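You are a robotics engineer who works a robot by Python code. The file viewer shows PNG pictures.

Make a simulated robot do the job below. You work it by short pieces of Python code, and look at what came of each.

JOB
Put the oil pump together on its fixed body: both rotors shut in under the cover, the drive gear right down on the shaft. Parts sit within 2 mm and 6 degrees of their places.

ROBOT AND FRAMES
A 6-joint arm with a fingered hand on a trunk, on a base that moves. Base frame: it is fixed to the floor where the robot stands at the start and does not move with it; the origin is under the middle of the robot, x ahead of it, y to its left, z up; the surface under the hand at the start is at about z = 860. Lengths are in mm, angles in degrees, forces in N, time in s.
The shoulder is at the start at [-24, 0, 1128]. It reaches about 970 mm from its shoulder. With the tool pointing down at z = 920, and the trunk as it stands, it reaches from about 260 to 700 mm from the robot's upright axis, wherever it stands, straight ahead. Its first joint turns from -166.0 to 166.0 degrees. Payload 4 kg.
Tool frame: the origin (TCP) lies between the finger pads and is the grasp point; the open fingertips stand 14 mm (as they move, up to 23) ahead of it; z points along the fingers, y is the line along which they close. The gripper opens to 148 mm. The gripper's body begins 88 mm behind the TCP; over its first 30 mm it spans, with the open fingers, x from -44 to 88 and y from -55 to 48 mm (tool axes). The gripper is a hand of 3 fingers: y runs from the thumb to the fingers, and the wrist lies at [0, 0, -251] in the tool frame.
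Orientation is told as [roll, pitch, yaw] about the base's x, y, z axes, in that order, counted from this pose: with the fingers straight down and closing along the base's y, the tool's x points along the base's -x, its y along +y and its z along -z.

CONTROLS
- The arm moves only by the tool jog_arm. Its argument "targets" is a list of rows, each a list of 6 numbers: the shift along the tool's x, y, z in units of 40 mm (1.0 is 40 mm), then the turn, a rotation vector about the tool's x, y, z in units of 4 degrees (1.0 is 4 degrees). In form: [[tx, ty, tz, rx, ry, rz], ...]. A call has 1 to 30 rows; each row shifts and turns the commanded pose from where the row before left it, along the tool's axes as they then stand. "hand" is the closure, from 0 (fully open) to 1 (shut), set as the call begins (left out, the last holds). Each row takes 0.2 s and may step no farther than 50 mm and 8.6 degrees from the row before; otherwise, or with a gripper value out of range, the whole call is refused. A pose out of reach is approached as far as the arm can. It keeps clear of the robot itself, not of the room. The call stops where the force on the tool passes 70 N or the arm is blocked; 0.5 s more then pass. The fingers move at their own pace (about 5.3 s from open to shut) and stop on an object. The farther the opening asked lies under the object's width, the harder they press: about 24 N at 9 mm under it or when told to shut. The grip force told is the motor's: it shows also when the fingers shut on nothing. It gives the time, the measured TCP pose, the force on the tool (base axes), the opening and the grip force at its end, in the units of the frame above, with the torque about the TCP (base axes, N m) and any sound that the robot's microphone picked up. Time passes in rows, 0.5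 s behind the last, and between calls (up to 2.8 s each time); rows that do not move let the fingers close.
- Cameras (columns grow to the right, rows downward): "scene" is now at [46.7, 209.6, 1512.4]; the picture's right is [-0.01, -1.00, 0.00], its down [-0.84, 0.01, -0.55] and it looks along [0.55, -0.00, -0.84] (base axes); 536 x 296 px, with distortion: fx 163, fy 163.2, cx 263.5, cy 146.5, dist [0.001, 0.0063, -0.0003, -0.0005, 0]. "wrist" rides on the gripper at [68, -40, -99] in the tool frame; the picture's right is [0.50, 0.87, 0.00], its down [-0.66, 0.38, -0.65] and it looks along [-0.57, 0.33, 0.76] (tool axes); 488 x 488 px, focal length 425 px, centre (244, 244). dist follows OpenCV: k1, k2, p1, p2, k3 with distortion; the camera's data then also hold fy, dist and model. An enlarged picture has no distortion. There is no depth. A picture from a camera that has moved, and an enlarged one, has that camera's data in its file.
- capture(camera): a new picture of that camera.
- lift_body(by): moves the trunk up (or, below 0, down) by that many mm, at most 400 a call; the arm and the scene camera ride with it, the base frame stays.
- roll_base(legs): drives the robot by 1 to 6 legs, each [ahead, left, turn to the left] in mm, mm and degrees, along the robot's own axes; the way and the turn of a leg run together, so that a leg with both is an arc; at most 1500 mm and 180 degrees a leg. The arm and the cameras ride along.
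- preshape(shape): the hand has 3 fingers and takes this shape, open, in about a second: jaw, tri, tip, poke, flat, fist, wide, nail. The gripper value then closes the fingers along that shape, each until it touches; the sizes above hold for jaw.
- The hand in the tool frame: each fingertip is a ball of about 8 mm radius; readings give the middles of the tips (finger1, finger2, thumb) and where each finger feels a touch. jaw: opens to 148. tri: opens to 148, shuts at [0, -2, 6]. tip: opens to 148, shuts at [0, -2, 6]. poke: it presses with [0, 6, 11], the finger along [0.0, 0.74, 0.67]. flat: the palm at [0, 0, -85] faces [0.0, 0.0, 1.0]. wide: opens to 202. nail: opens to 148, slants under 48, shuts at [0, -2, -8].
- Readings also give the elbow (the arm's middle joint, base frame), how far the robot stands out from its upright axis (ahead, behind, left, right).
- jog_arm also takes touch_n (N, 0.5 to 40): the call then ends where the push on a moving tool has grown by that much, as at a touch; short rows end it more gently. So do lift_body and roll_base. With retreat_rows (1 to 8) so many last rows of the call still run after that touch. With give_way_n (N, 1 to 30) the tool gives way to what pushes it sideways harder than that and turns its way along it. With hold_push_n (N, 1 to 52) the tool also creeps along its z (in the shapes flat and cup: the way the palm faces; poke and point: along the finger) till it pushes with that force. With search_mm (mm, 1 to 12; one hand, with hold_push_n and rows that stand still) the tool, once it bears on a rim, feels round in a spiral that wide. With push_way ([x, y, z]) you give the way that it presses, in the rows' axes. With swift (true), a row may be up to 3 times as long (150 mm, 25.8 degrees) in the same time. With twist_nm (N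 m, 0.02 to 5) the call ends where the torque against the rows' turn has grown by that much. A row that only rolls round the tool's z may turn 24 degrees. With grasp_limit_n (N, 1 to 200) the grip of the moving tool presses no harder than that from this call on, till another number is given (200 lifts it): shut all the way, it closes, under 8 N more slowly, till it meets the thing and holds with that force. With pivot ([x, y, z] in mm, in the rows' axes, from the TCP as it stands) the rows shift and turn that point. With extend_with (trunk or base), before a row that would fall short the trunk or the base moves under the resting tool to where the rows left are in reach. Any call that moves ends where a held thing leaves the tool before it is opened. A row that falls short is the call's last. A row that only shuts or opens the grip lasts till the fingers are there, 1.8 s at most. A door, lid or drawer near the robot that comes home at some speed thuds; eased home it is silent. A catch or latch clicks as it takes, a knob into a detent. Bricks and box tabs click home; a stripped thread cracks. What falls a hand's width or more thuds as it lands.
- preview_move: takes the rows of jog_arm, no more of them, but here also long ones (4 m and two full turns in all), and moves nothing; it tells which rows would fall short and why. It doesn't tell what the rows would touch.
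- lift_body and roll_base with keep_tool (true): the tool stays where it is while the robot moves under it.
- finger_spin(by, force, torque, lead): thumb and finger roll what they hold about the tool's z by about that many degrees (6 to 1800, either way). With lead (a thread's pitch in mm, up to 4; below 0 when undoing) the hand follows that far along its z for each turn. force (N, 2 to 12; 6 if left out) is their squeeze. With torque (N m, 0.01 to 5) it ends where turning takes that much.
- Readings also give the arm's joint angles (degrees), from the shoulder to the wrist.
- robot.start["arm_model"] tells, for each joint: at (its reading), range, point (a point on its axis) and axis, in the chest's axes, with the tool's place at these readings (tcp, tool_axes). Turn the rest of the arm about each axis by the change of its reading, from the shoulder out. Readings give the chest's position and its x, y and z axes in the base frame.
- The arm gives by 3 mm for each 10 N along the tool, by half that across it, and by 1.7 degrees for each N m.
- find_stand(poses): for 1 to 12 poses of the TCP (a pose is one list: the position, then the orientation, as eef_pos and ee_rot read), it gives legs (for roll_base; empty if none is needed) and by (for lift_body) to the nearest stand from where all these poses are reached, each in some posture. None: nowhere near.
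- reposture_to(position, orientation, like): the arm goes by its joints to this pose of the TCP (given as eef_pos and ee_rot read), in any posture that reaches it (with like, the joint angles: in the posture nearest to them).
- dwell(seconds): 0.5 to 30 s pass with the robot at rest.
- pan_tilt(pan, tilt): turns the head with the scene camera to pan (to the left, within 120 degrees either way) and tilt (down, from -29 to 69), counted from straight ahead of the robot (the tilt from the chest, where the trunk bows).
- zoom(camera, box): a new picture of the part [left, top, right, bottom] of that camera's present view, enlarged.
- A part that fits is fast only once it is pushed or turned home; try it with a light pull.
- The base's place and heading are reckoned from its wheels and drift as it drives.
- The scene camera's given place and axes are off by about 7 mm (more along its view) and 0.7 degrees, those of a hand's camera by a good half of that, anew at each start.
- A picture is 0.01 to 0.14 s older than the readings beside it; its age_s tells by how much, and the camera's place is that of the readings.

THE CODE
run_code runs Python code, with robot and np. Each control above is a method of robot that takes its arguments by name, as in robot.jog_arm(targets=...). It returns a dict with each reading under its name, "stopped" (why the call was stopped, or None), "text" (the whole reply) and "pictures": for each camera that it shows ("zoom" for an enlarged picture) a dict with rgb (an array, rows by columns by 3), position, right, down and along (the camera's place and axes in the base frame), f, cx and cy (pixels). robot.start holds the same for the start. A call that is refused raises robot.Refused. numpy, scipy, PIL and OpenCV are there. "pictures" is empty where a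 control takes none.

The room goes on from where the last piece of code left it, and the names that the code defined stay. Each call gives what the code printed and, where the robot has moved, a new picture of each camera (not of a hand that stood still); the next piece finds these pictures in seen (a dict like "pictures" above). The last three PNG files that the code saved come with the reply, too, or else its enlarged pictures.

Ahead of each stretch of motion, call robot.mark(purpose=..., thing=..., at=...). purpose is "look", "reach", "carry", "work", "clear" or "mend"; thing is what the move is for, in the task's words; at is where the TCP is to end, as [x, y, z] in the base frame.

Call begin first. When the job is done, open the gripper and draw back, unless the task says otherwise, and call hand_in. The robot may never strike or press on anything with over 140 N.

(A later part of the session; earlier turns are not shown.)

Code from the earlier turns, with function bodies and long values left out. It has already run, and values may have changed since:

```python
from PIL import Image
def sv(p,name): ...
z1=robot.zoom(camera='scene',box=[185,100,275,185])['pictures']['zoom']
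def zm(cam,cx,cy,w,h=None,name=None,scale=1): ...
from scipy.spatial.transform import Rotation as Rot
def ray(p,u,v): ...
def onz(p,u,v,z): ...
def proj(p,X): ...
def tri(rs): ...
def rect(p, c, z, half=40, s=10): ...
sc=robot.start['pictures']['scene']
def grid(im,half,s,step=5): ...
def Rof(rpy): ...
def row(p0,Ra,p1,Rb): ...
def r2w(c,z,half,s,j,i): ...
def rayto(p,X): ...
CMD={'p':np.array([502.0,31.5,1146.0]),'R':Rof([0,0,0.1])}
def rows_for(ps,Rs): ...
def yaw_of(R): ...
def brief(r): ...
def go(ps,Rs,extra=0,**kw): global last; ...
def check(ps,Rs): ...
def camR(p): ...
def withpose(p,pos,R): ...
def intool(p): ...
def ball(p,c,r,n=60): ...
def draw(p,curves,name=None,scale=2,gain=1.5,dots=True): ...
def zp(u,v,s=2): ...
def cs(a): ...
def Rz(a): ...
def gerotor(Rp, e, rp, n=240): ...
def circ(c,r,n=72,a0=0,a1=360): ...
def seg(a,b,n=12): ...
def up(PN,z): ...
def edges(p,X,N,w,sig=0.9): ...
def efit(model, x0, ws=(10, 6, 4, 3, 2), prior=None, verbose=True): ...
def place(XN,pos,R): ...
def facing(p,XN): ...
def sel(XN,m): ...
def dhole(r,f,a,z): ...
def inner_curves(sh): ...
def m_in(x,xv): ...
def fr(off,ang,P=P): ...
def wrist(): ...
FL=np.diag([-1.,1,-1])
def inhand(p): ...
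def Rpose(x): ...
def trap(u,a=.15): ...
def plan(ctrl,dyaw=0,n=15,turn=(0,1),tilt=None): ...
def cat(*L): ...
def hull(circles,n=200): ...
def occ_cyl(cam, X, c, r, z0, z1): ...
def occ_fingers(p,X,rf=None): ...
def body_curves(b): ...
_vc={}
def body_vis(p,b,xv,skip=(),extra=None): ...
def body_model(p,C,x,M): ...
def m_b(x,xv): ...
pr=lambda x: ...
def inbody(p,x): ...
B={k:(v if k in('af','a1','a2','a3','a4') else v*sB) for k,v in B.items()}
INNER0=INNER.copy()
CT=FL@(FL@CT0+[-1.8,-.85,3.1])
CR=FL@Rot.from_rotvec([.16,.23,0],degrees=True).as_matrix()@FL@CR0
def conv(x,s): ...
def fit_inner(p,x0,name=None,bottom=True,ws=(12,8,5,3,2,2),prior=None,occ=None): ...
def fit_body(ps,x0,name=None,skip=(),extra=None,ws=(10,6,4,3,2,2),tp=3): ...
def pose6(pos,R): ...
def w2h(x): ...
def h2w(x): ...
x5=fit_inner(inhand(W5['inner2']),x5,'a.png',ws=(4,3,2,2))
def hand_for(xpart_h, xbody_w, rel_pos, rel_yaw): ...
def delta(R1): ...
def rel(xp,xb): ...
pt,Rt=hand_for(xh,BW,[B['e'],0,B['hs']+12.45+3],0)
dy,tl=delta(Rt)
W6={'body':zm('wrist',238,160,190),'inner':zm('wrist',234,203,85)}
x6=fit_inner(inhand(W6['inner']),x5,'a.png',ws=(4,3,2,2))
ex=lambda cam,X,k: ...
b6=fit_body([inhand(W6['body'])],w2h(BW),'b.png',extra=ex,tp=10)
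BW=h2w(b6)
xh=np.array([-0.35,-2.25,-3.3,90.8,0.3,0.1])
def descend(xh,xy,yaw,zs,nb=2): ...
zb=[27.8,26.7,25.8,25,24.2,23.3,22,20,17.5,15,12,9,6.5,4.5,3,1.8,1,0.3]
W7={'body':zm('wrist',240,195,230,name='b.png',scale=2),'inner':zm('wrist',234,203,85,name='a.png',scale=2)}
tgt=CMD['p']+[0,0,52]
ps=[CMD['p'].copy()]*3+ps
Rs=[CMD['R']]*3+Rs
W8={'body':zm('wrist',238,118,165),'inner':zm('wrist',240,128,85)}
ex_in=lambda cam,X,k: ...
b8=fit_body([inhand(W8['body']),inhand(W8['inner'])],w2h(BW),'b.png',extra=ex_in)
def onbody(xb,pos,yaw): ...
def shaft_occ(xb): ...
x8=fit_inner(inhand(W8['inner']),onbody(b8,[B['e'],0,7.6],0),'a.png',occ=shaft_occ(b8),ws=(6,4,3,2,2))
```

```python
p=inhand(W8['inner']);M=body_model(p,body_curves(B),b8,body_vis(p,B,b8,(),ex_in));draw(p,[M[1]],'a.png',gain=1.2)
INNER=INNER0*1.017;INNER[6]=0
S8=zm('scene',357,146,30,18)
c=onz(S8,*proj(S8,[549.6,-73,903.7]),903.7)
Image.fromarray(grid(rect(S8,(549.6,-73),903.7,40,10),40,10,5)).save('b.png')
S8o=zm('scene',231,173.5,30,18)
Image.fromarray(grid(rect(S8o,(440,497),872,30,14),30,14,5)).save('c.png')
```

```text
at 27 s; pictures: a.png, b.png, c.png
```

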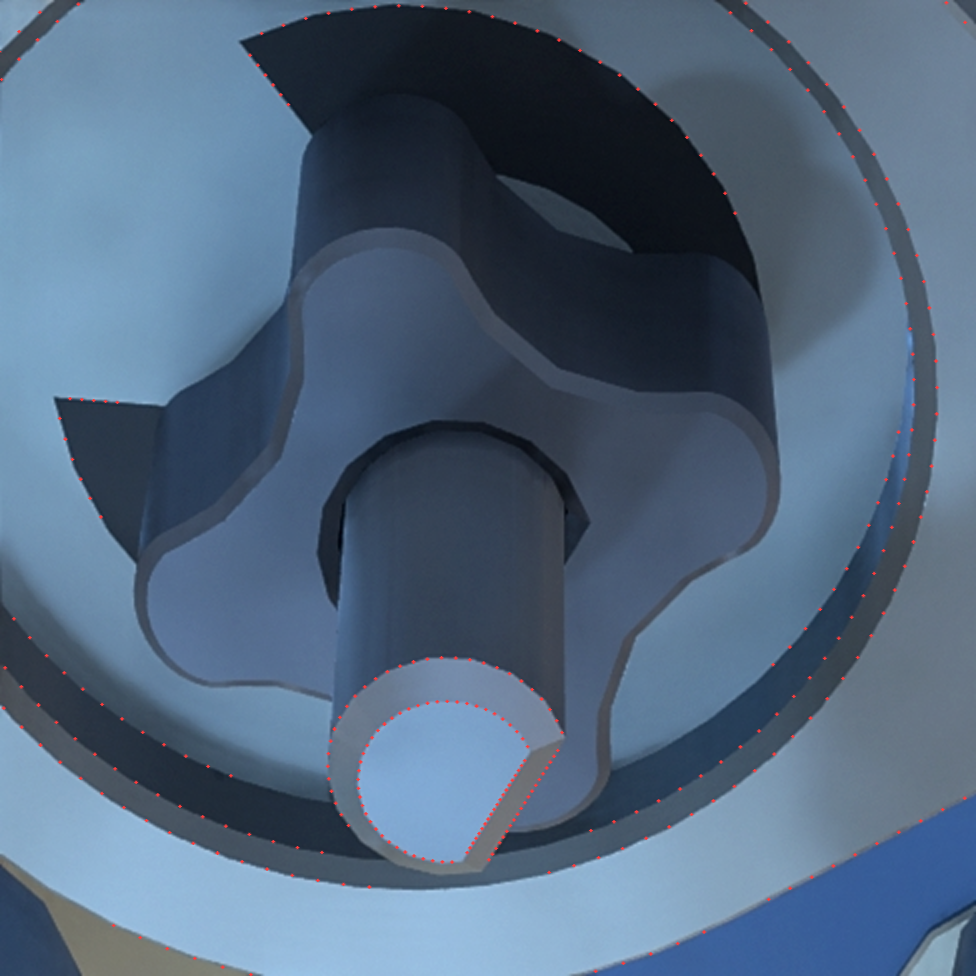

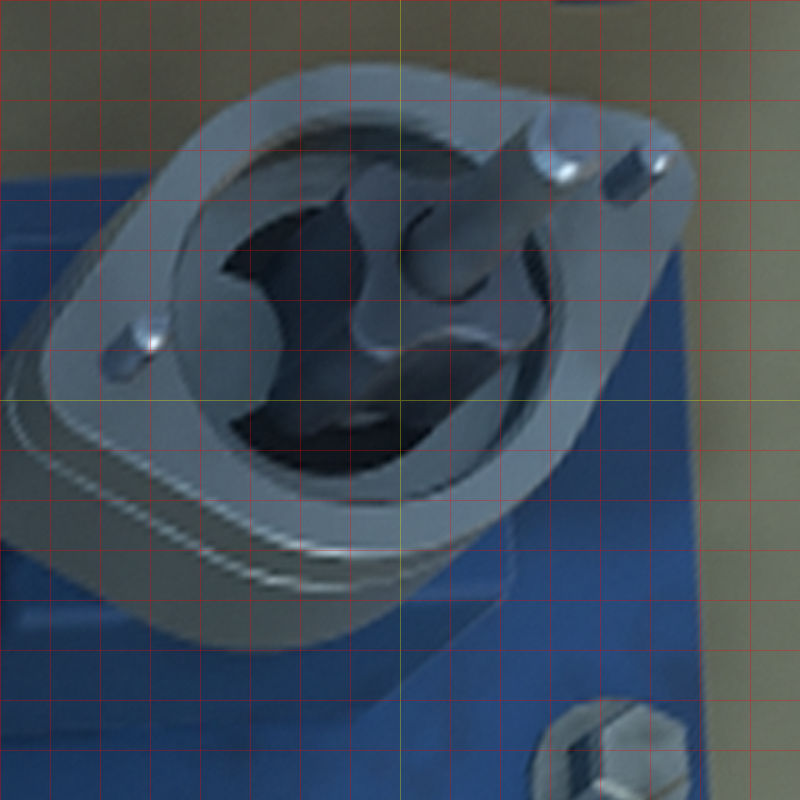

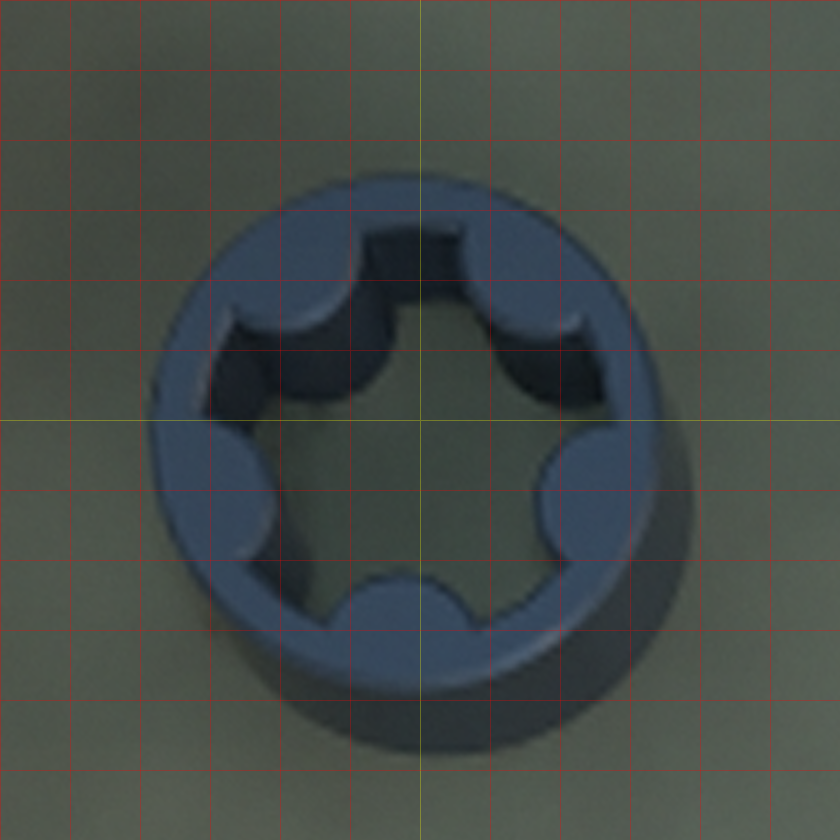

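```python
zA=zm('scene',255,162,110,70,name='a.png',scale=2)
Image.fromarray(z1['rgb']).resize((1072,588),Image.LANCZOS).save('b.png')
zB=zm('scene',225,230,160,130,name='c.png',scale=2)
f1=robot.capture(camera='scene')['pictures']['scene']
for p,uv in ((sc,[(150,2),(194,97)]),(f1,[(182,2),(218,112)])):
    for u,v in uv:
        o,d=ray(p,u,v);print(o[:2],d[1]/d[0],[round(o[1]+d[1]/d[0]*(x-o[0]),1) for x in (800,830,860)])
```

```text
[ 46.7 209.6] 0.5331310005149925 [np.float64(611.2), np.float64(627.2), np.float64(643.2)]
[ 46.7 209.6] 0.5255108422043536 [np.float64(605.5), np.float64(621.2), np.float64(637.0)]
[154.6 360.5] 0.38157836326552685 [np.float64(606.8), np.float64(618.2), np.float64(629.7)]
[154.6 360.5] 0.37941589204233145 [np.float64(605.4), np.float64(616.8), np.float64(628.1)]
at 27 s; pictures: a.png, b.png, c.png
```

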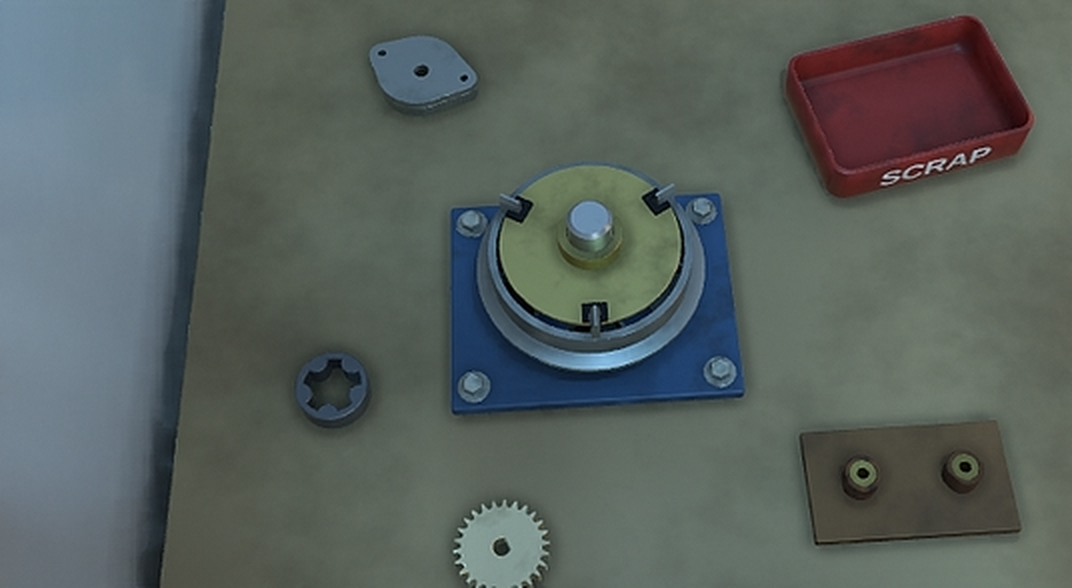

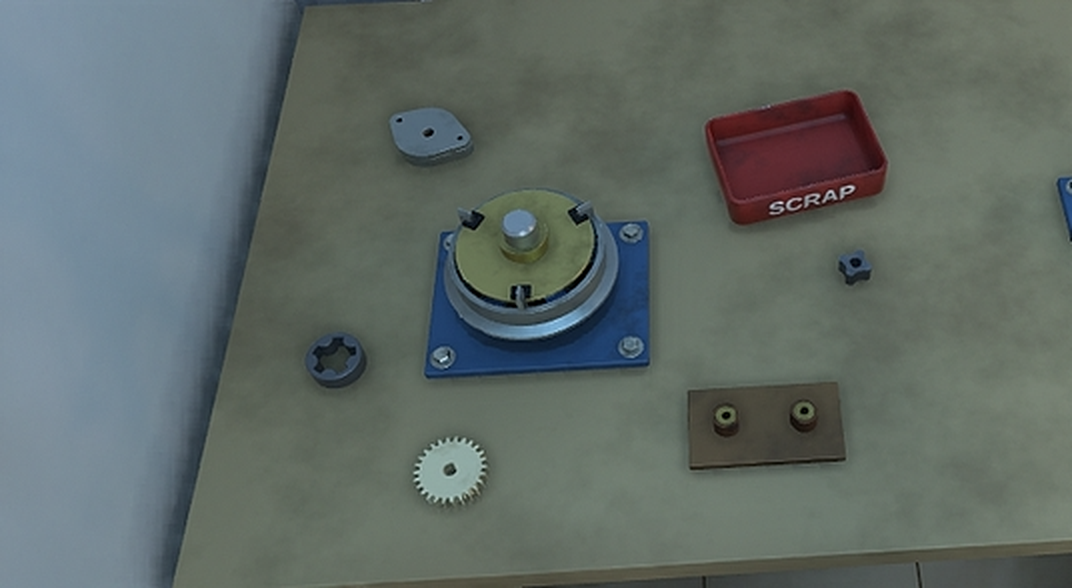

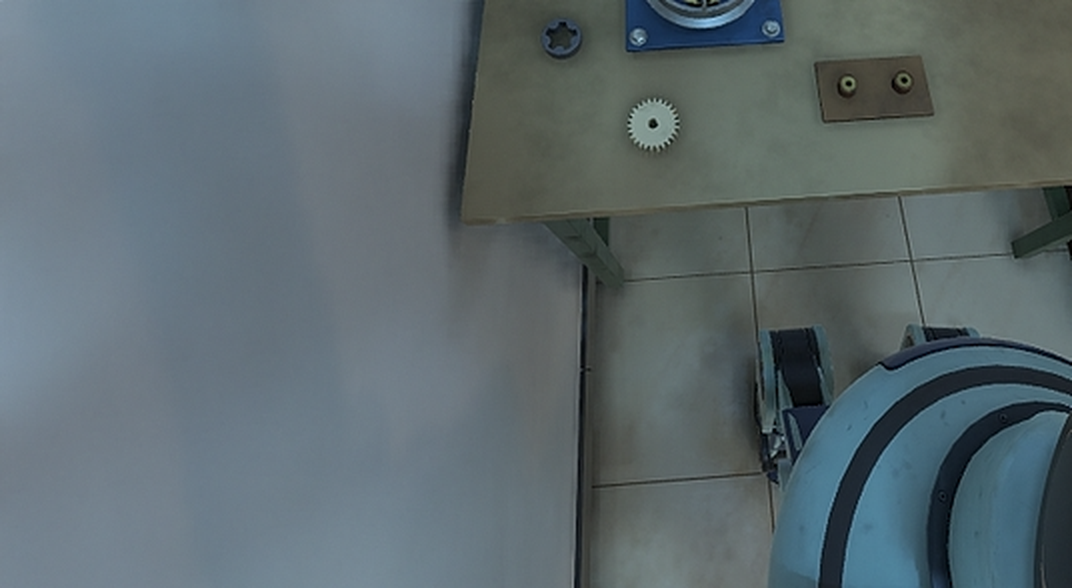

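```python
for n,a,b in (('post',(590,218),(518,223)),('lever',(502,198),(461,210)),('lever2',(595,312),(521,293)),('outer',(331,385),(333,355)),('cover',(421,71),(428,132))):
    print(n,tri([ray(zA,*zp(*a)),ray(z1,*zp(*b))]))
print('rim',onz(zA,*zp(476,275),885),onz(zA,*zp(500,335),885),'plate',onz(zA,*zp(452,413),860),onz(zA,*zp(451,209),866),'edge',onz(zA,*zp(180,400),860),onz(zA,*zp(218,70),860))
ps,Rs=plan([[520,100,1010],[436,494,1060],[436,494,912]],-201.3-yaw_of(CMD['R']),n=22,turn=(0,.8),tilt=delta(Rof([0,0,yaw_of(CMD['R'])]))[1])
print(np.array(ps).round(0).tolist());check(ps,Rs)
```

```text
post (array([494.863, 366.915, 941.683]), [np.float64(0.22085595786860088), np.float64(0.22085595786859397)])
lever (array([517.439, 410.867, 925.681]), [np.float64(0.8467441341314026), np.float64(0.8467441341315082)])
lever2 (array([455.279, 364.604, 919.799]), [np.float64(0.04978994171782391), np.float64(0.049789941717804584)])
outer (array([442.339, 499.505, 865.731]), [np.float64(0.3576653202950702), np.float64(0.35766532029507725)])
cover (array([641.423, 466.99 , 867.081]), [np.float64(0.522827637560085), np.float64(0.5228276375602645)])
rim [494.779 426.631 885.   ] [460.292 412.892 885.   ] plate [428.823 437.779 860.   ] [546.457 444.347 866.   ] edge [436.726 577.288 860.   ] [647.648 589.338 860.   ]
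[[548.0, -67.0, 974.0], [545.0, -51.0, 977.0], [541.0, -31.0, 981.0], [537.0, -5.0, 986.0], [531.0, 25.0, 991.0], [524.0, 60.0, 996.0], [517.0, 99.0, 1001.0], [509.0, 141.0, 1005.0], [500.0, 185.0, 1009.0], [491.0, 230.0, 1011.0], [482.0, 275.0, 1012.0], [473.0, 317.0, 1010.0], [465.0, 356.0, 1006.0], [458.0, 391.0, 1000.0], [451.0, 421.0, 992.0], [446.0, 446.0, 982.0], [442.0, 465.0, 970.0], [439.0, 478.0, 957.0], [438.0, 487.0, 944.0], [437.0, 491.0, 932.0], [436.0, 494.0, 921.0], [436.0, 494.0, 912.0]]
max step 45.90683013790063 1.6163203155941157
every row is in reach
fingertips at the last pose, as now bent (base frame): [[451.0, 477.0, 906.0], [416.0, 491.0, 906.0], [445.0, 514.0, 907.0]]
at 27 s; pictures: scene, wrist
```

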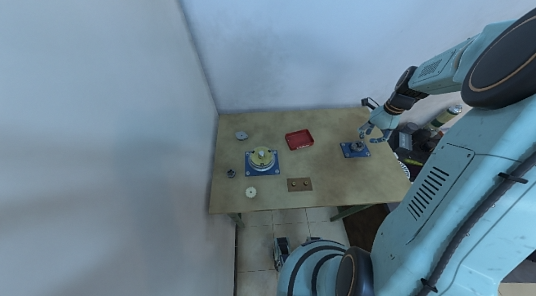

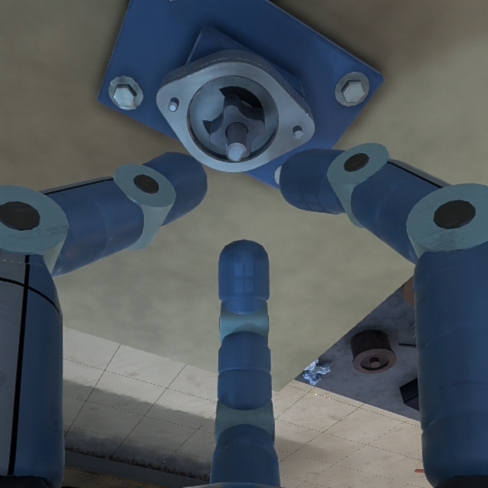

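```python
robot.mark(purpose='reach',thing='outer rotor',at=[436,494,875.5])
go(ps,Rs,hand=0.65)
def inworld(p): H=CMD['R'];return withpose(p,CMD['p']+H@CT,H@CR)
W9={'full':wrist()}
u,v=proj(inworld(W9['full']),[436,494,866])
W9['outer']=zm('wrist',u,v,125,name='a.png',scale=2);W9['outer']['rf']=34
Image.fromarray(grid(rect(inworld(W9['outer']),(436,494),872,25,18),25,18,5)).save('b.png')
```

```text
time: 31.6
eef_pos: [437.4, 494.2, 912.4]
ee_rot: [-0.2, 0.2, 158.8]
contact_force: [-0.3, 0.5, 0.6]
torque: [-0.02, -0.04, -0.01]
grip_width: 50.2
finger_force: 0.0
shape: jaw
fingertips: [[29.4, 16.9, 5.2], [-28.7, 16.6, 5.5], [-0.3, -34.3, 7.1]]
joint angles: [-45.0, 30.1, 0.0, 106.3, -8.8, 38.4, 162.8]
elbow: [277.2, 308.6, 1410.5]
joints allow a turn about the tool's z of: [10.0, -330.0]
trunk travel left (down, up): [-277.0, 40.0]
robot x, y, heading: [110.0, 152.1, 0.1]
stands out: [435.0, 276.0, 415.0, 260.0]
chest position: [54.7, 151.1, 1130.7]
chest axes: [[0.9915, 0.0001, -0.1301], [-0.0001, 1.0, 0.0], [0.1301, 0.0, 0.9915]]
head pan, tilt: [-0.3, 56.9]
CMD [436. 494. 912.] 158.70002863814315
at 32 s; pictures: scene, wrist, a.png, b.png
```

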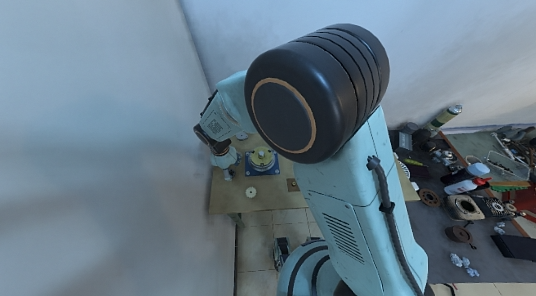

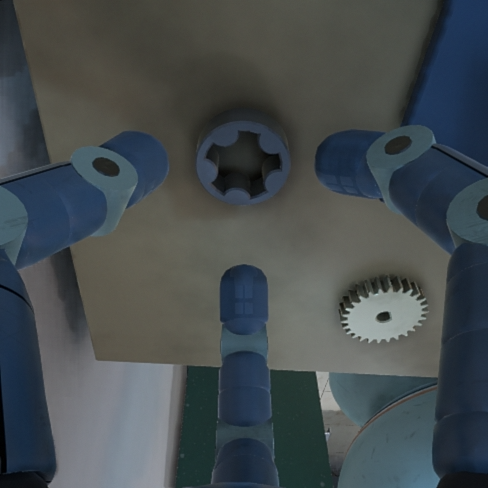

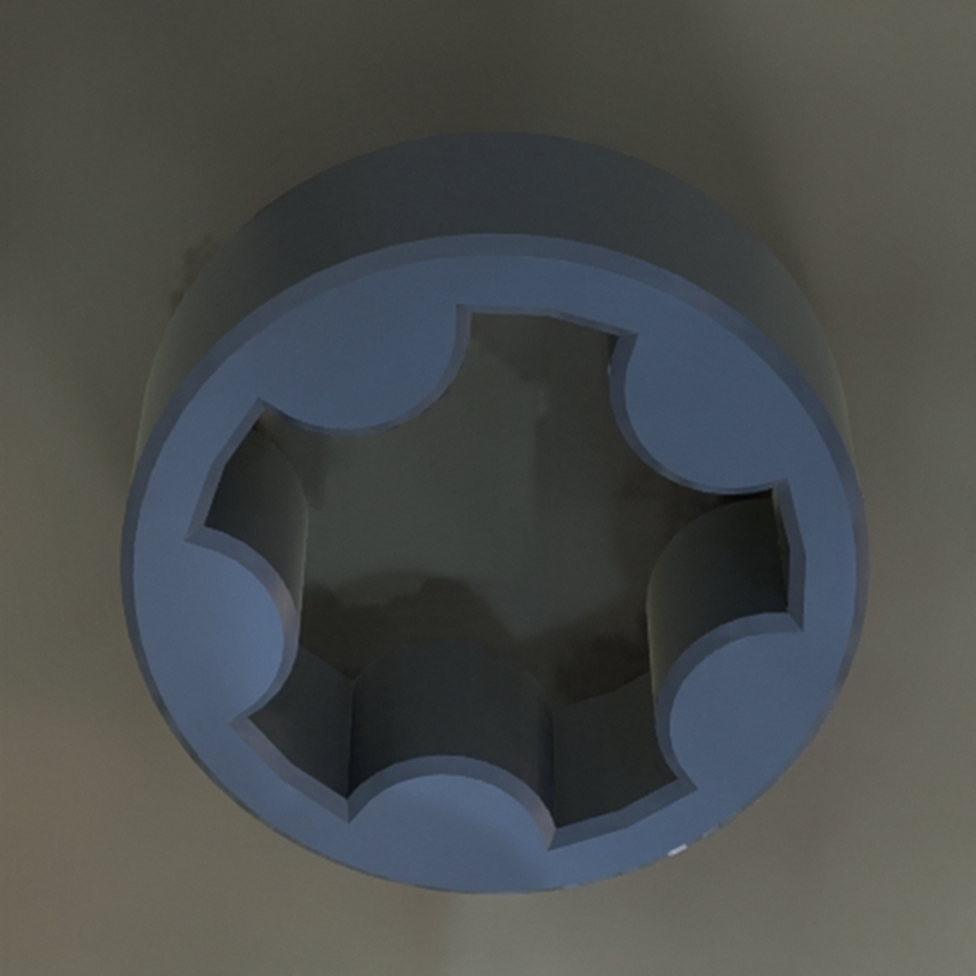

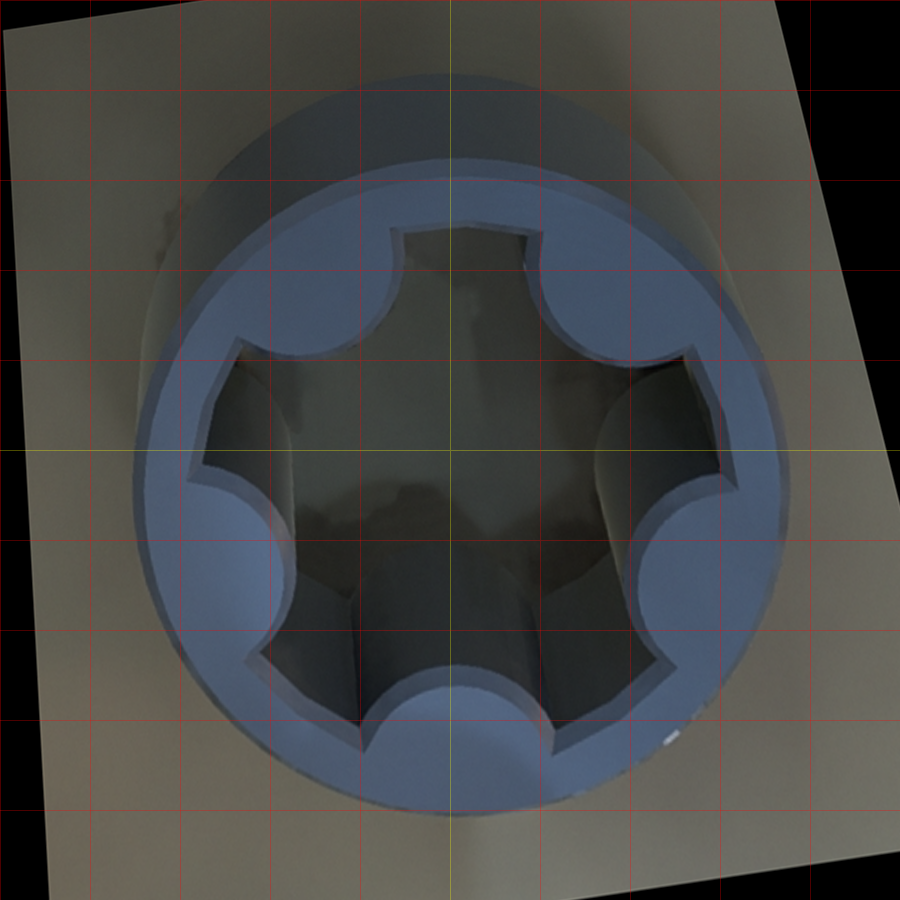

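```python
W9['gear']=inworld(zm('wrist',384,310,105,name='c.png',scale=2))
def outer_prof(Rp,rp,rr):
    a=np.degrees(np.arccos((Rp*Rp+rp*rp-rr*rr)/(2*Rp*rp)));L=[]
    for k in range(5):
        P,N=circ(Rp*cs(72*k),rp,26,72*k+180-a+5,72*k+180+a);L.append((P,N))
    return cat(*L)
def outer_curves(sh):
    Ro,c,Rp,rp,ci,H=sh;rr=14.7*Ro/18.2
    return [up(circ((0,0),Ro-c,120),0),up(circ((0,0),Ro,120),-c),up(outer_prof(Rp,rp-ci,rr+ci),0),up(outer_prof(Rp,rp,rr),-ci),up(circ((0,0),Ro,120),-H),up(outer_prof(Rp,rp,rr),-H)]
def outer_vis(p,cur,xv,occ=None):
    V=[place(c,xv[:3],Rpose(xv)) for c in cur];F=[facing(p,v) for v in V]
    R=Rpose(xv);cam=R.T@(p['position']-xv[:3]);X=cur[5][0];Y=X+(cam-X)*(-X[:,2:]/(cam[2]-X[:,2:]))
    free=(np.linalg.norm(Y[:,:2],axis=1)<14)&np.all([np.linalg.norm(Y[:,:2]-16*cs(72*k),axis=1)>7 for k in range(5)],0)
    K=[F[0]<2,F[1]>-.3,F[2]<2,F[3]>-.3,F[4]>.15,(F[5]>.15)&free]
    return [k&~occ_fingers(p,v[0])&(True if occ is None else ~occ(p,v[0])) for k,v in zip(K,V)]
p=inworld(W9['outer'])
def m_o(x,xv):
    key=(id(p),'o',tuple(xv))
    if key not in _vc:_vc[key]=outer_vis(p,outer_curves(xv[6:]),xv[:6])
    return [(p,)+sel(place(c,x[:3],Rpose(x)),k) for c,k in zip(outer_curves(x[6:]),_vc[key]) if k.any()]
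x=efit(m_o,[436+25-495/18,494+25-462/18,872,179,0,0,18.25,.65,15.8,6.05,.6,12.2],ws=(5,4,3,2,2),prior=lambda x:[(x[2]-872)*100,x[4]*3,x[5]*3])
draw(p,[c[1] for c in m_o(x,x)],'a.png');xo9=x.copy()
for s in (1,1.005,1.01,1.015,1.02): print(s,p['position']+(x[:3]-p['position'])*s,x[6:]*s)
print(INNER)
```

```text
fit [433.529 493.344 872.    179.033  -0.057   0.16   18.368   0.709  15.906   5.999   0.713  12.248] 
 sd [0.006 0.004 0.005 0.026 0.044 0.057 0.007 0.007 0.021 0.017 0.006 0.035] med 0.01 n 498
1 [433.529 493.344 872.   ] [18.368  0.709 15.906  5.999  0.713 12.248]
1.005 [433.117 493.28  871.287] [18.46   0.712 15.985  6.029  0.717 12.309]
1.01 [432.706 493.216 870.574] [18.551  0.716 16.065  6.059  0.72  12.37 ]
1.015 [432.294 493.153 869.861] [18.643  0.719 16.144  6.089  0.724 12.432]
1.02 [431.883 493.089 869.148] [18.735  0.723 16.224  6.119  0.728 12.493]
[16.248  2.155  6.437  0.526  4.163  3.027  0.     0.742 12.498]
at 32 s; pictures: c.png, a.png
```

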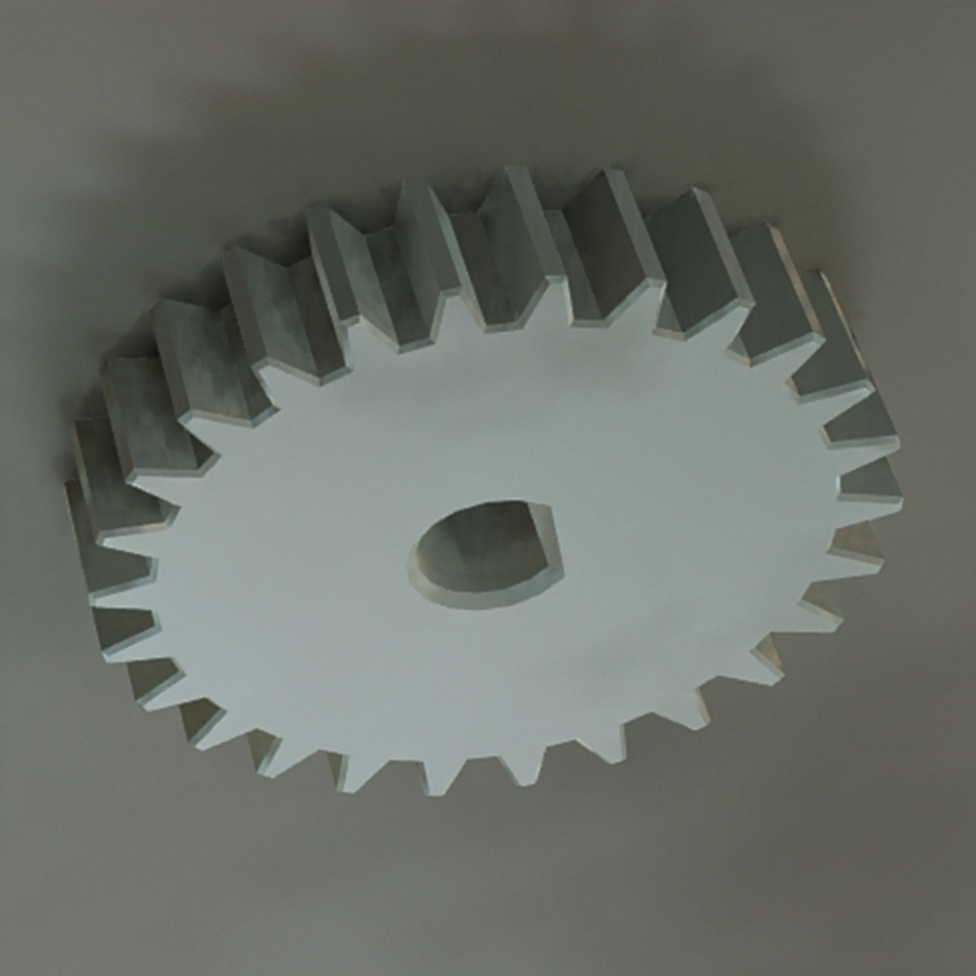

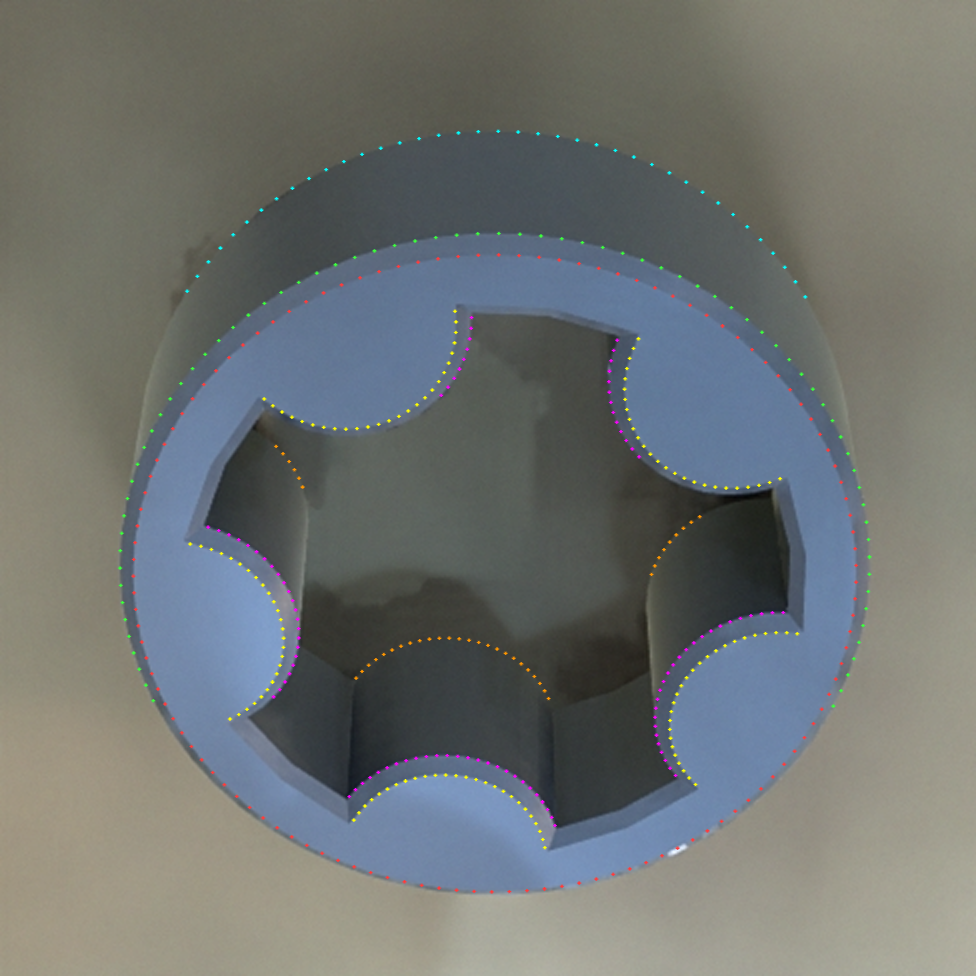

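```python
OUTER=xo9[6:]*1.0105
def fit_outer(p,x0,name=None,ws=(16,10,6,4,3,2,2),occ=None,prior=None,drop=()):
    cur=outer_curves(OUTER)
    def m(x,xv):
        key=(id(p),'o',tuple(xv))
        if key not in _vc:_vc[key]=outer_vis(p,cur,xv,occ)
        return [(p,)+sel(place(c,x[:3],Rpose(x)),k) for i,(c,k) in enumerate(zip(cur,_vc[key])) if k.any() and i not in drop]
    x=efit(m,x0,ws=ws,prior=prior)
    if name: draw(p,[c[1] for c in m(x,x)],name)
    return x
OW=np.array([432.67,493.2,870.5,179.03,0,0])
robot.mark(purpose='reach',thing='outer rotor',at=[433.2,493.3,875.7])
ps,Rs=plan([[433.2,493.3,898],[433.2,493.3,880],[433.2,493.3,875.7]],0,n=8)
r=go(ps,Rs,hand=0.675,touch_n=3)
WA={'outer':zm('wrist',243,203,165)};WA['outer']['rf']=32
xA=fit_outer(inhand(WA['outer']),w2h(OW),'b.png')
if r['stopped'] is None and np.linalg.norm(xA[:2]-[.4,.3])<1.3:
    go([],[],extra=5,hand=1.0,grasp_limit_n=15)
    WB={'outer':zm('wrist',243,203,165)};WB['outer']['rf']=24
    xB=fit_outer(inhand(WB['outer']),xA,'a.png')
```

```text
time: 33.7
eef_pos: [435.2, 493.5, 875.1]
ee_rot: [-0.2, 0.2, 158.8]
contact_force: [0.1, 0.1, -0.2]
torque: [0.0, 0.01, 0.02]
grip_width: 47.6
finger_force: 0.1
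shape: jaw
fingertips: [[28.1, 15.4, 6.8], [-28.2, 16.0, 6.0], [-0.7, -31.9, 5.7]]
joint angles: [-44.6, 34.0, 0.0, 107.2, -9.7, 33.6, 163.7]
elbow: [293.3, 320.3, 1392.9]
joints allow a turn about the tool's z of: [10.0, -330.0]
trunk travel left (down, up): [-277.0, 40.0]
robot x, y, heading: [110.0, 152.1, 0.1]
stands out: [433.0, 276.0, 413.0, 260.0]
chest position: [54.8, 151.1, 1130.7]
chest axes: [[0.9915, 0.0001, -0.1302], [-0.0001, 1.0, 0.0], [0.1302, 0.0, 0.9915]]
head pan, tilt: [-0.3, 56.9]
CMD [433.2 493.3 875.7] 158.70002863814315
fit [ 1.392 -0.659 -4.134 20.349  0.189 -0.248] 
 sd [0.019 0.011 0.031 0.032 0.048 0.043] med 0.18 n 481
at 34 s; pictures: scene, wrist, b.png
```

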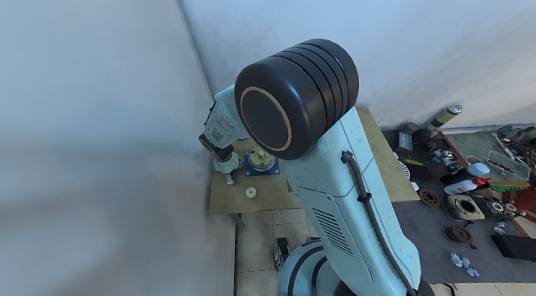

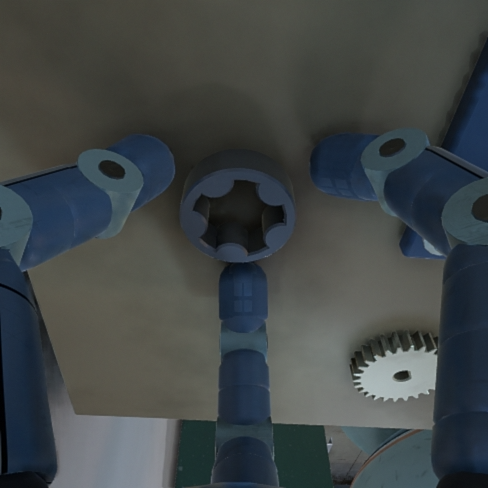

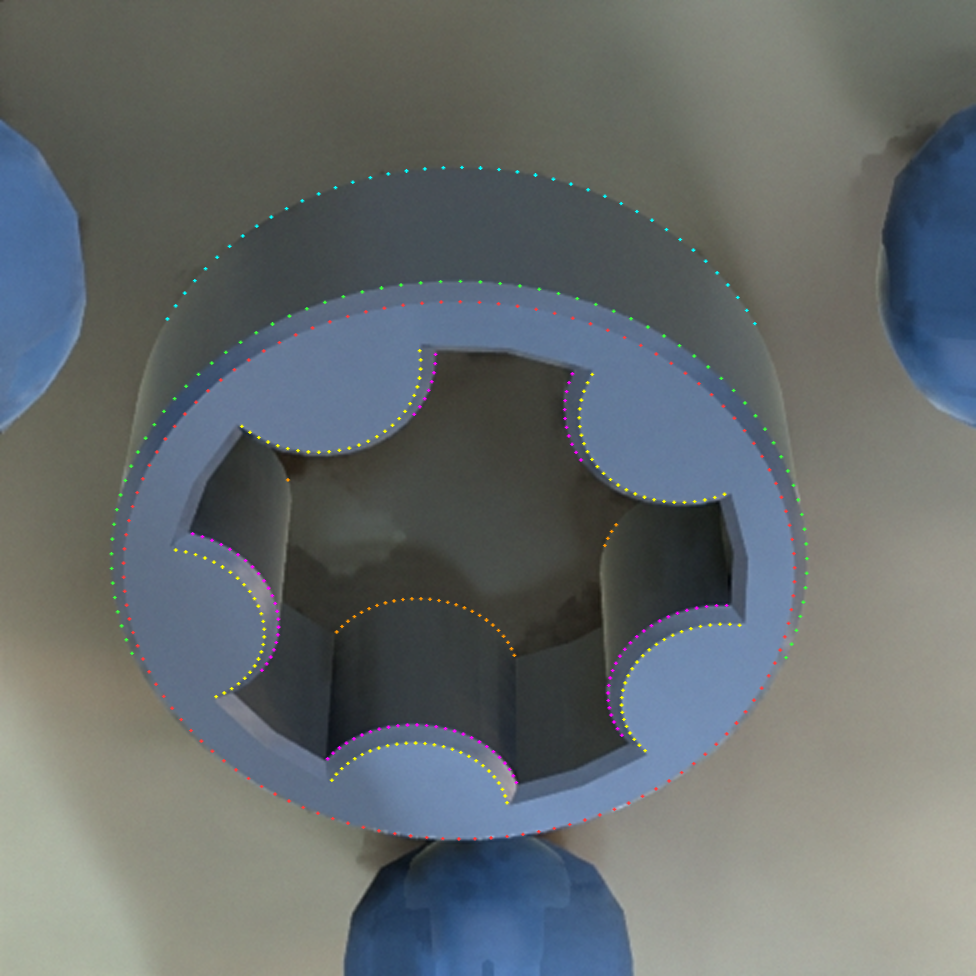

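```python
tgt=CMD['p']+CMD['R']@FL@np.array([0.9,-0.8,0.7])
go([tgt],[CMD['R']],extra=4,hand=1.0,grasp_limit_n=15)
WB={'outer':zm('wrist',243,203,165)};WB['outer']['rf']=24
xB=fit_outer(inhand(WB['outer']),xA+[-.9,.8,-.7,0,0,0],'a.png')
```

```text
time: 35.1
eef_pos: [434.7, 494.9, 875.5]
ee_rot: [-0.2, 0.2, 158.8]
contact_force: [-0.3, 0.4, -1.0]
mean force: [-0.04, 0.41, 0.33]
torque: [-0.01, -0.01, 0.0]
grip_width: 31.0
finger_force: 15.0
shape: jaw
fingertips: [[21.2, 11.8, 5.2], [-21.5, 13.1, 5.7], [-0.7, -21.4, 6.4]]
touch: [[15.7, 9.8, 5.1], [-17.6, 11.3, 5.3], [-0.9, -15.9, 5.7]]
joint angles: [-44.8, 34.0, 0.0, 106.9, -9.7, 33.9, 163.8]
elbow: [290.9, 321.0, 1393.0]
joints allow a turn about the tool's z of: [10.0, -330.0]
trunk travel left (down, up): [-277.0, 40.0]
robot x, y, heading: [110.0, 152.1, 0.1]
stands out: [433.0, 276.0, 408.0, 260.0]
chest position: [54.7, 151.1, 1130.7]
chest axes: [[0.9915, 0.0001, -0.1302], [-0.0001, 1.0, 0.0], [0.1302, 0.0, 0.9915]]
head pan, tilt: [-0.3, 56.9]
CMD [432.65  494.372 876.399] 158.70002863814315
fit [ 0.732  2.63  -4.467 20.864 -0.186 -0.07 ] 
 sd [0.025 0.015 0.04  0.033 0.051 0.05 ] med 0.01 n 366
at 35 s; pictures: scene, wrist, a.png
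```

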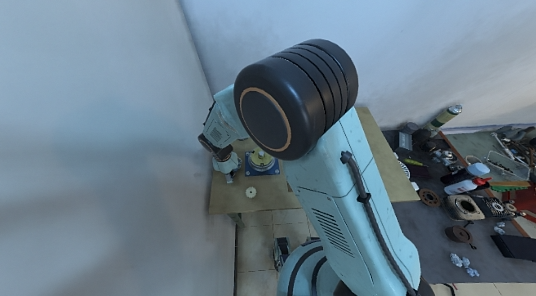

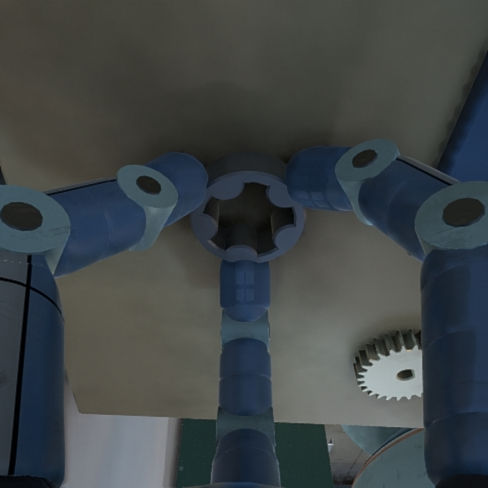

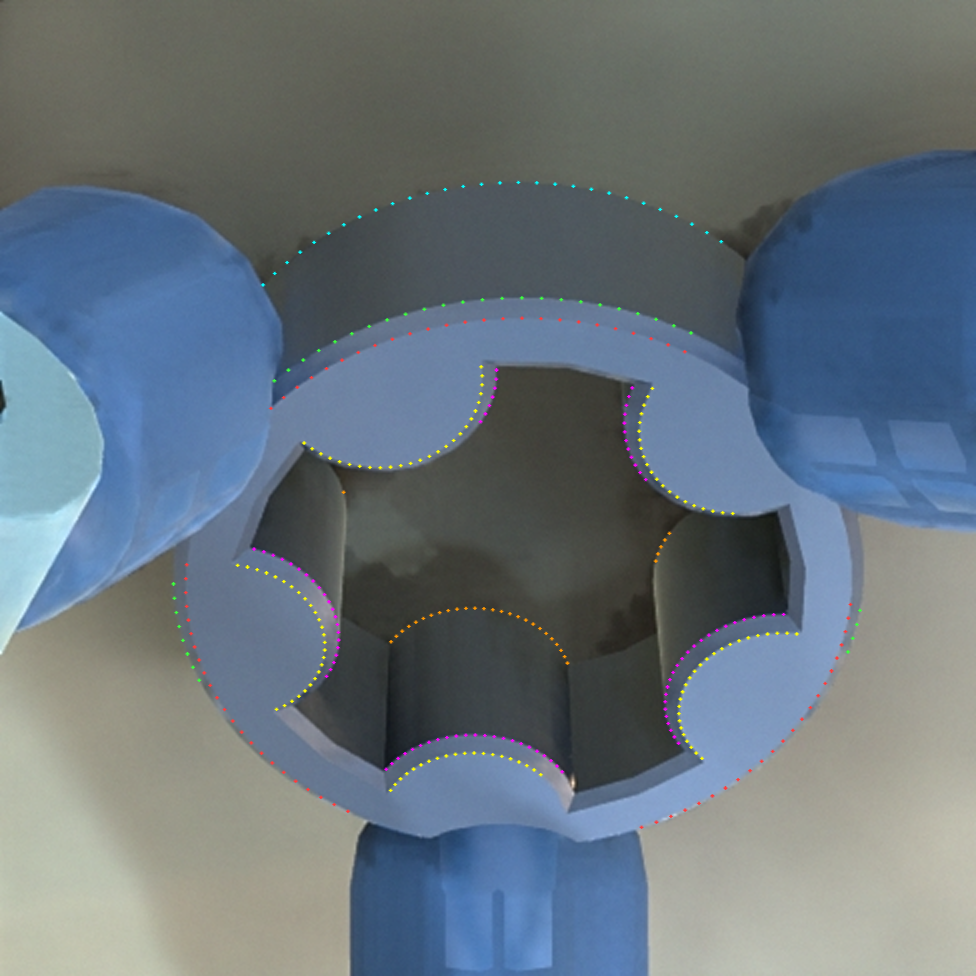

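```python
BW=np.array([549.6,-73.1,903.7,-86.35,0,0])
pt,Rt=hand_for(xB*[1,1,1,1,0,0],BW,[0,0,29+12.4],-144);dy,tl=delta(Rt);print(pt,dy,tl)
c=CMD['p']
ps,Rs=plan([c+[0,0,130],[440,460,1040],[pt[0],pt[1],1030],pt+[0,0,50],pt],dy,n=28,turn=(.25,.85),tilt=tl)
print(np.array(ps).round(0).tolist());check(ps,Rs)
robot.mark(purpose='carry',thing='outer rotor',at=[pt[0],pt[1],918])
go(ps,Rs)
WC={'full':wrist(),'outer':zm('wrist',243,203,165),'body':zm('wrist',243,155,200,name='c.png',scale=2)}
for k in WC: WC[k]['rf']=24
xC=fit_outer(inhand(WC['outer']),xB,'a.png',ws=(8,5,3,2,2))
```

```text
[552.325 -72.946 949.567] -49.91424156600419 [np.float64(0.08635777131040052), np.float64(0.10043490427356443), 0]
[[433.0, 494.0, 886.0], [433.0, 494.0, 898.0], [433.0, 492.0, 911.0], [434.0, 489.0, 926.0], [435.0, 484.0, 940.0], [437.0, 474.0, 955.0], [440.0, 460.0, 968.0], [444.0, 439.0, 981.0], [450.0, 413.0, 991.0], [457.0, 380.0, 1000.0], [465.0, 341.0, 1008.0], [474.0, 297.0, 1013.0], [484.0, 249.0, 1016.0], [495.0, 200.0, 1017.0], [505.0, 151.0, 1017.0], [515.0, 105.0, 1015.0], [524.0, 63.0, 1012.0], [532.0, 26.0, 1007.0], [538.0, -5.0, 1002.0], [543.0, -29.0, 996.0], [547.0, -46.0, 990.0], [549.0, -58.0, 983.0], [551.0, -66.0, 976.0], [552.0, -70.0, 970.0], [552.0, -72.0, 963.0], [552.0, -73.0, 958.0], [552.0, -73.0, 953.0], [552.0, -73.0, 950.0]]
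max step 50.26924244285355 3.4954073712164497
every row is in reach
fingertips at the last pose, as now bent (base frame): [[547.0, -97.0, 945.0], [533.0, -56.0, 945.0], [572.0, -66.0, 944.0]]
Traceback (most recent call last):
  File "code31", line 8, in <module>
    go(ps,Rs)
    ~~^^^^^^^
  File "code9", line 41, in go
    last=robot.jog_arm(targets=rows,**kw)
Refused: row 14 steps farther than a row can; nothing moved
at 35 s; pictures: scene, wrist
```

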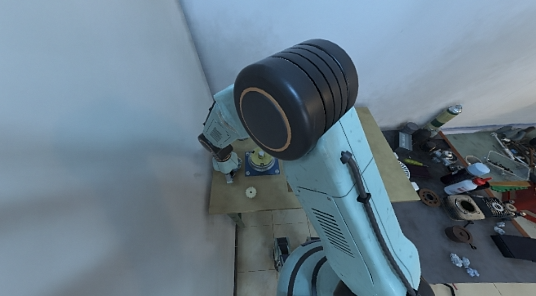

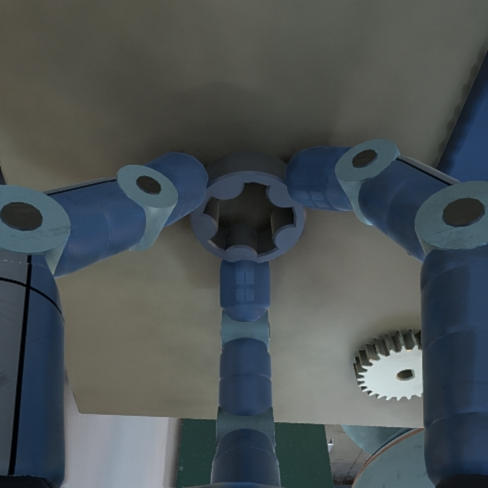

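```python
ps,Rs=plan([c+[0,0,130],[440,460,1040],[pt[0],pt[1],1030],pt+[0,0,50],pt],dy,n=30,turn=(.28,.85),tilt=tl)
check(ps,Rs)
go(ps,Rs)
WC={'full':wrist(),'outer':zm('wrist',243,203,165),'body':zm('wrist',243,155,200,name='c.png',scale=2)}
for k in WC: WC[k]['rf']=24
xC=fit_outer(inhand(WC['outer']),xB,'a.png',ws=(8,5,3,2,2))
def ex_out(z): return lambda cam,X,k: ex_in(cam,X,k)|occ_cyl(cam,X,(0,0),19.8,z,z+12.4)
bC=fit_body([inhand(WC['body'])],w2h(BW),'b.png',extra=ex_out(29),tp=10)
print(h2w(bC),rel(xC,bC))
```

```text
max step 46.9463332446875 3.434084435009762
every row is in reach
fingertips at the last pose, as now bent (base frame): [[547.0, -97.0, 945.0], [533.0, -56.0, 945.0], [572.0, -66.0, 944.0]]
time: 41.6
eef_pos: [551.8, -72.8, 949.6]
ee_rot: [0.2, 0.0, 108.8]
contact_force: [-1.0, 0.2, 0.1]
torque: [-0.01, -0.02, 0.04]
grip_width: 31.1
finger_force: 15.0
shape: jaw
fingertips: [[19.6, 11.4, 4.7], [-21.5, 13.1, 5.7], [-0.7, -21.4, 6.4]]
touch: [[15.5, 9.4, 5.6], [-16.7, 10.3, 5.3], [-0.8, -16.0, 6.3]]
joint angles: [26.1, 27.9, 0.0, 99.5, 4.3, 46.0, 132.3]
elbow: [310.8, 58.1, 1415.8]
joints allow a turn about the tool's z of: [40.0, -300.0]
trunk travel left (down, up): [-277.0, 40.0]
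robot x, y, heading: [110.0, 152.1, 0.1]
stands out: [528.0, 276.0, 335.0, 301.0]
chest position: [54.7, 151.1, 1130.7]
chest axes: [[0.9915, 0.0001, -0.1302], [-0.0001, 1.0, 0.0], [0.1302, 0.0, 0.9915]]
head pan, tilt: [-0.3, 56.9]
CMD [552.325 -72.946 949.567] 108.78585405868454
fit [ 1.059  2.597 -4.405 20.577  0.112  0.499] 
 sd [0.025 0.016 0.04  0.036 0.055 0.045] med 0.25 n 367
fit [  1.472   2.447 -45.944 164.615   0.004  -0.02 ] 
 sd [0.052 0.03  0.147 0.055 0.049 0.056] med 0.26 n 246
[549.534 -72.34  903.623 -86.599   0.018   0.01 ] [   0.424   -0.041   41.539 -144.038    0.034   -0.529]
at 42 s; pictures: scene, wrist, c.png, a.png, b.png
```

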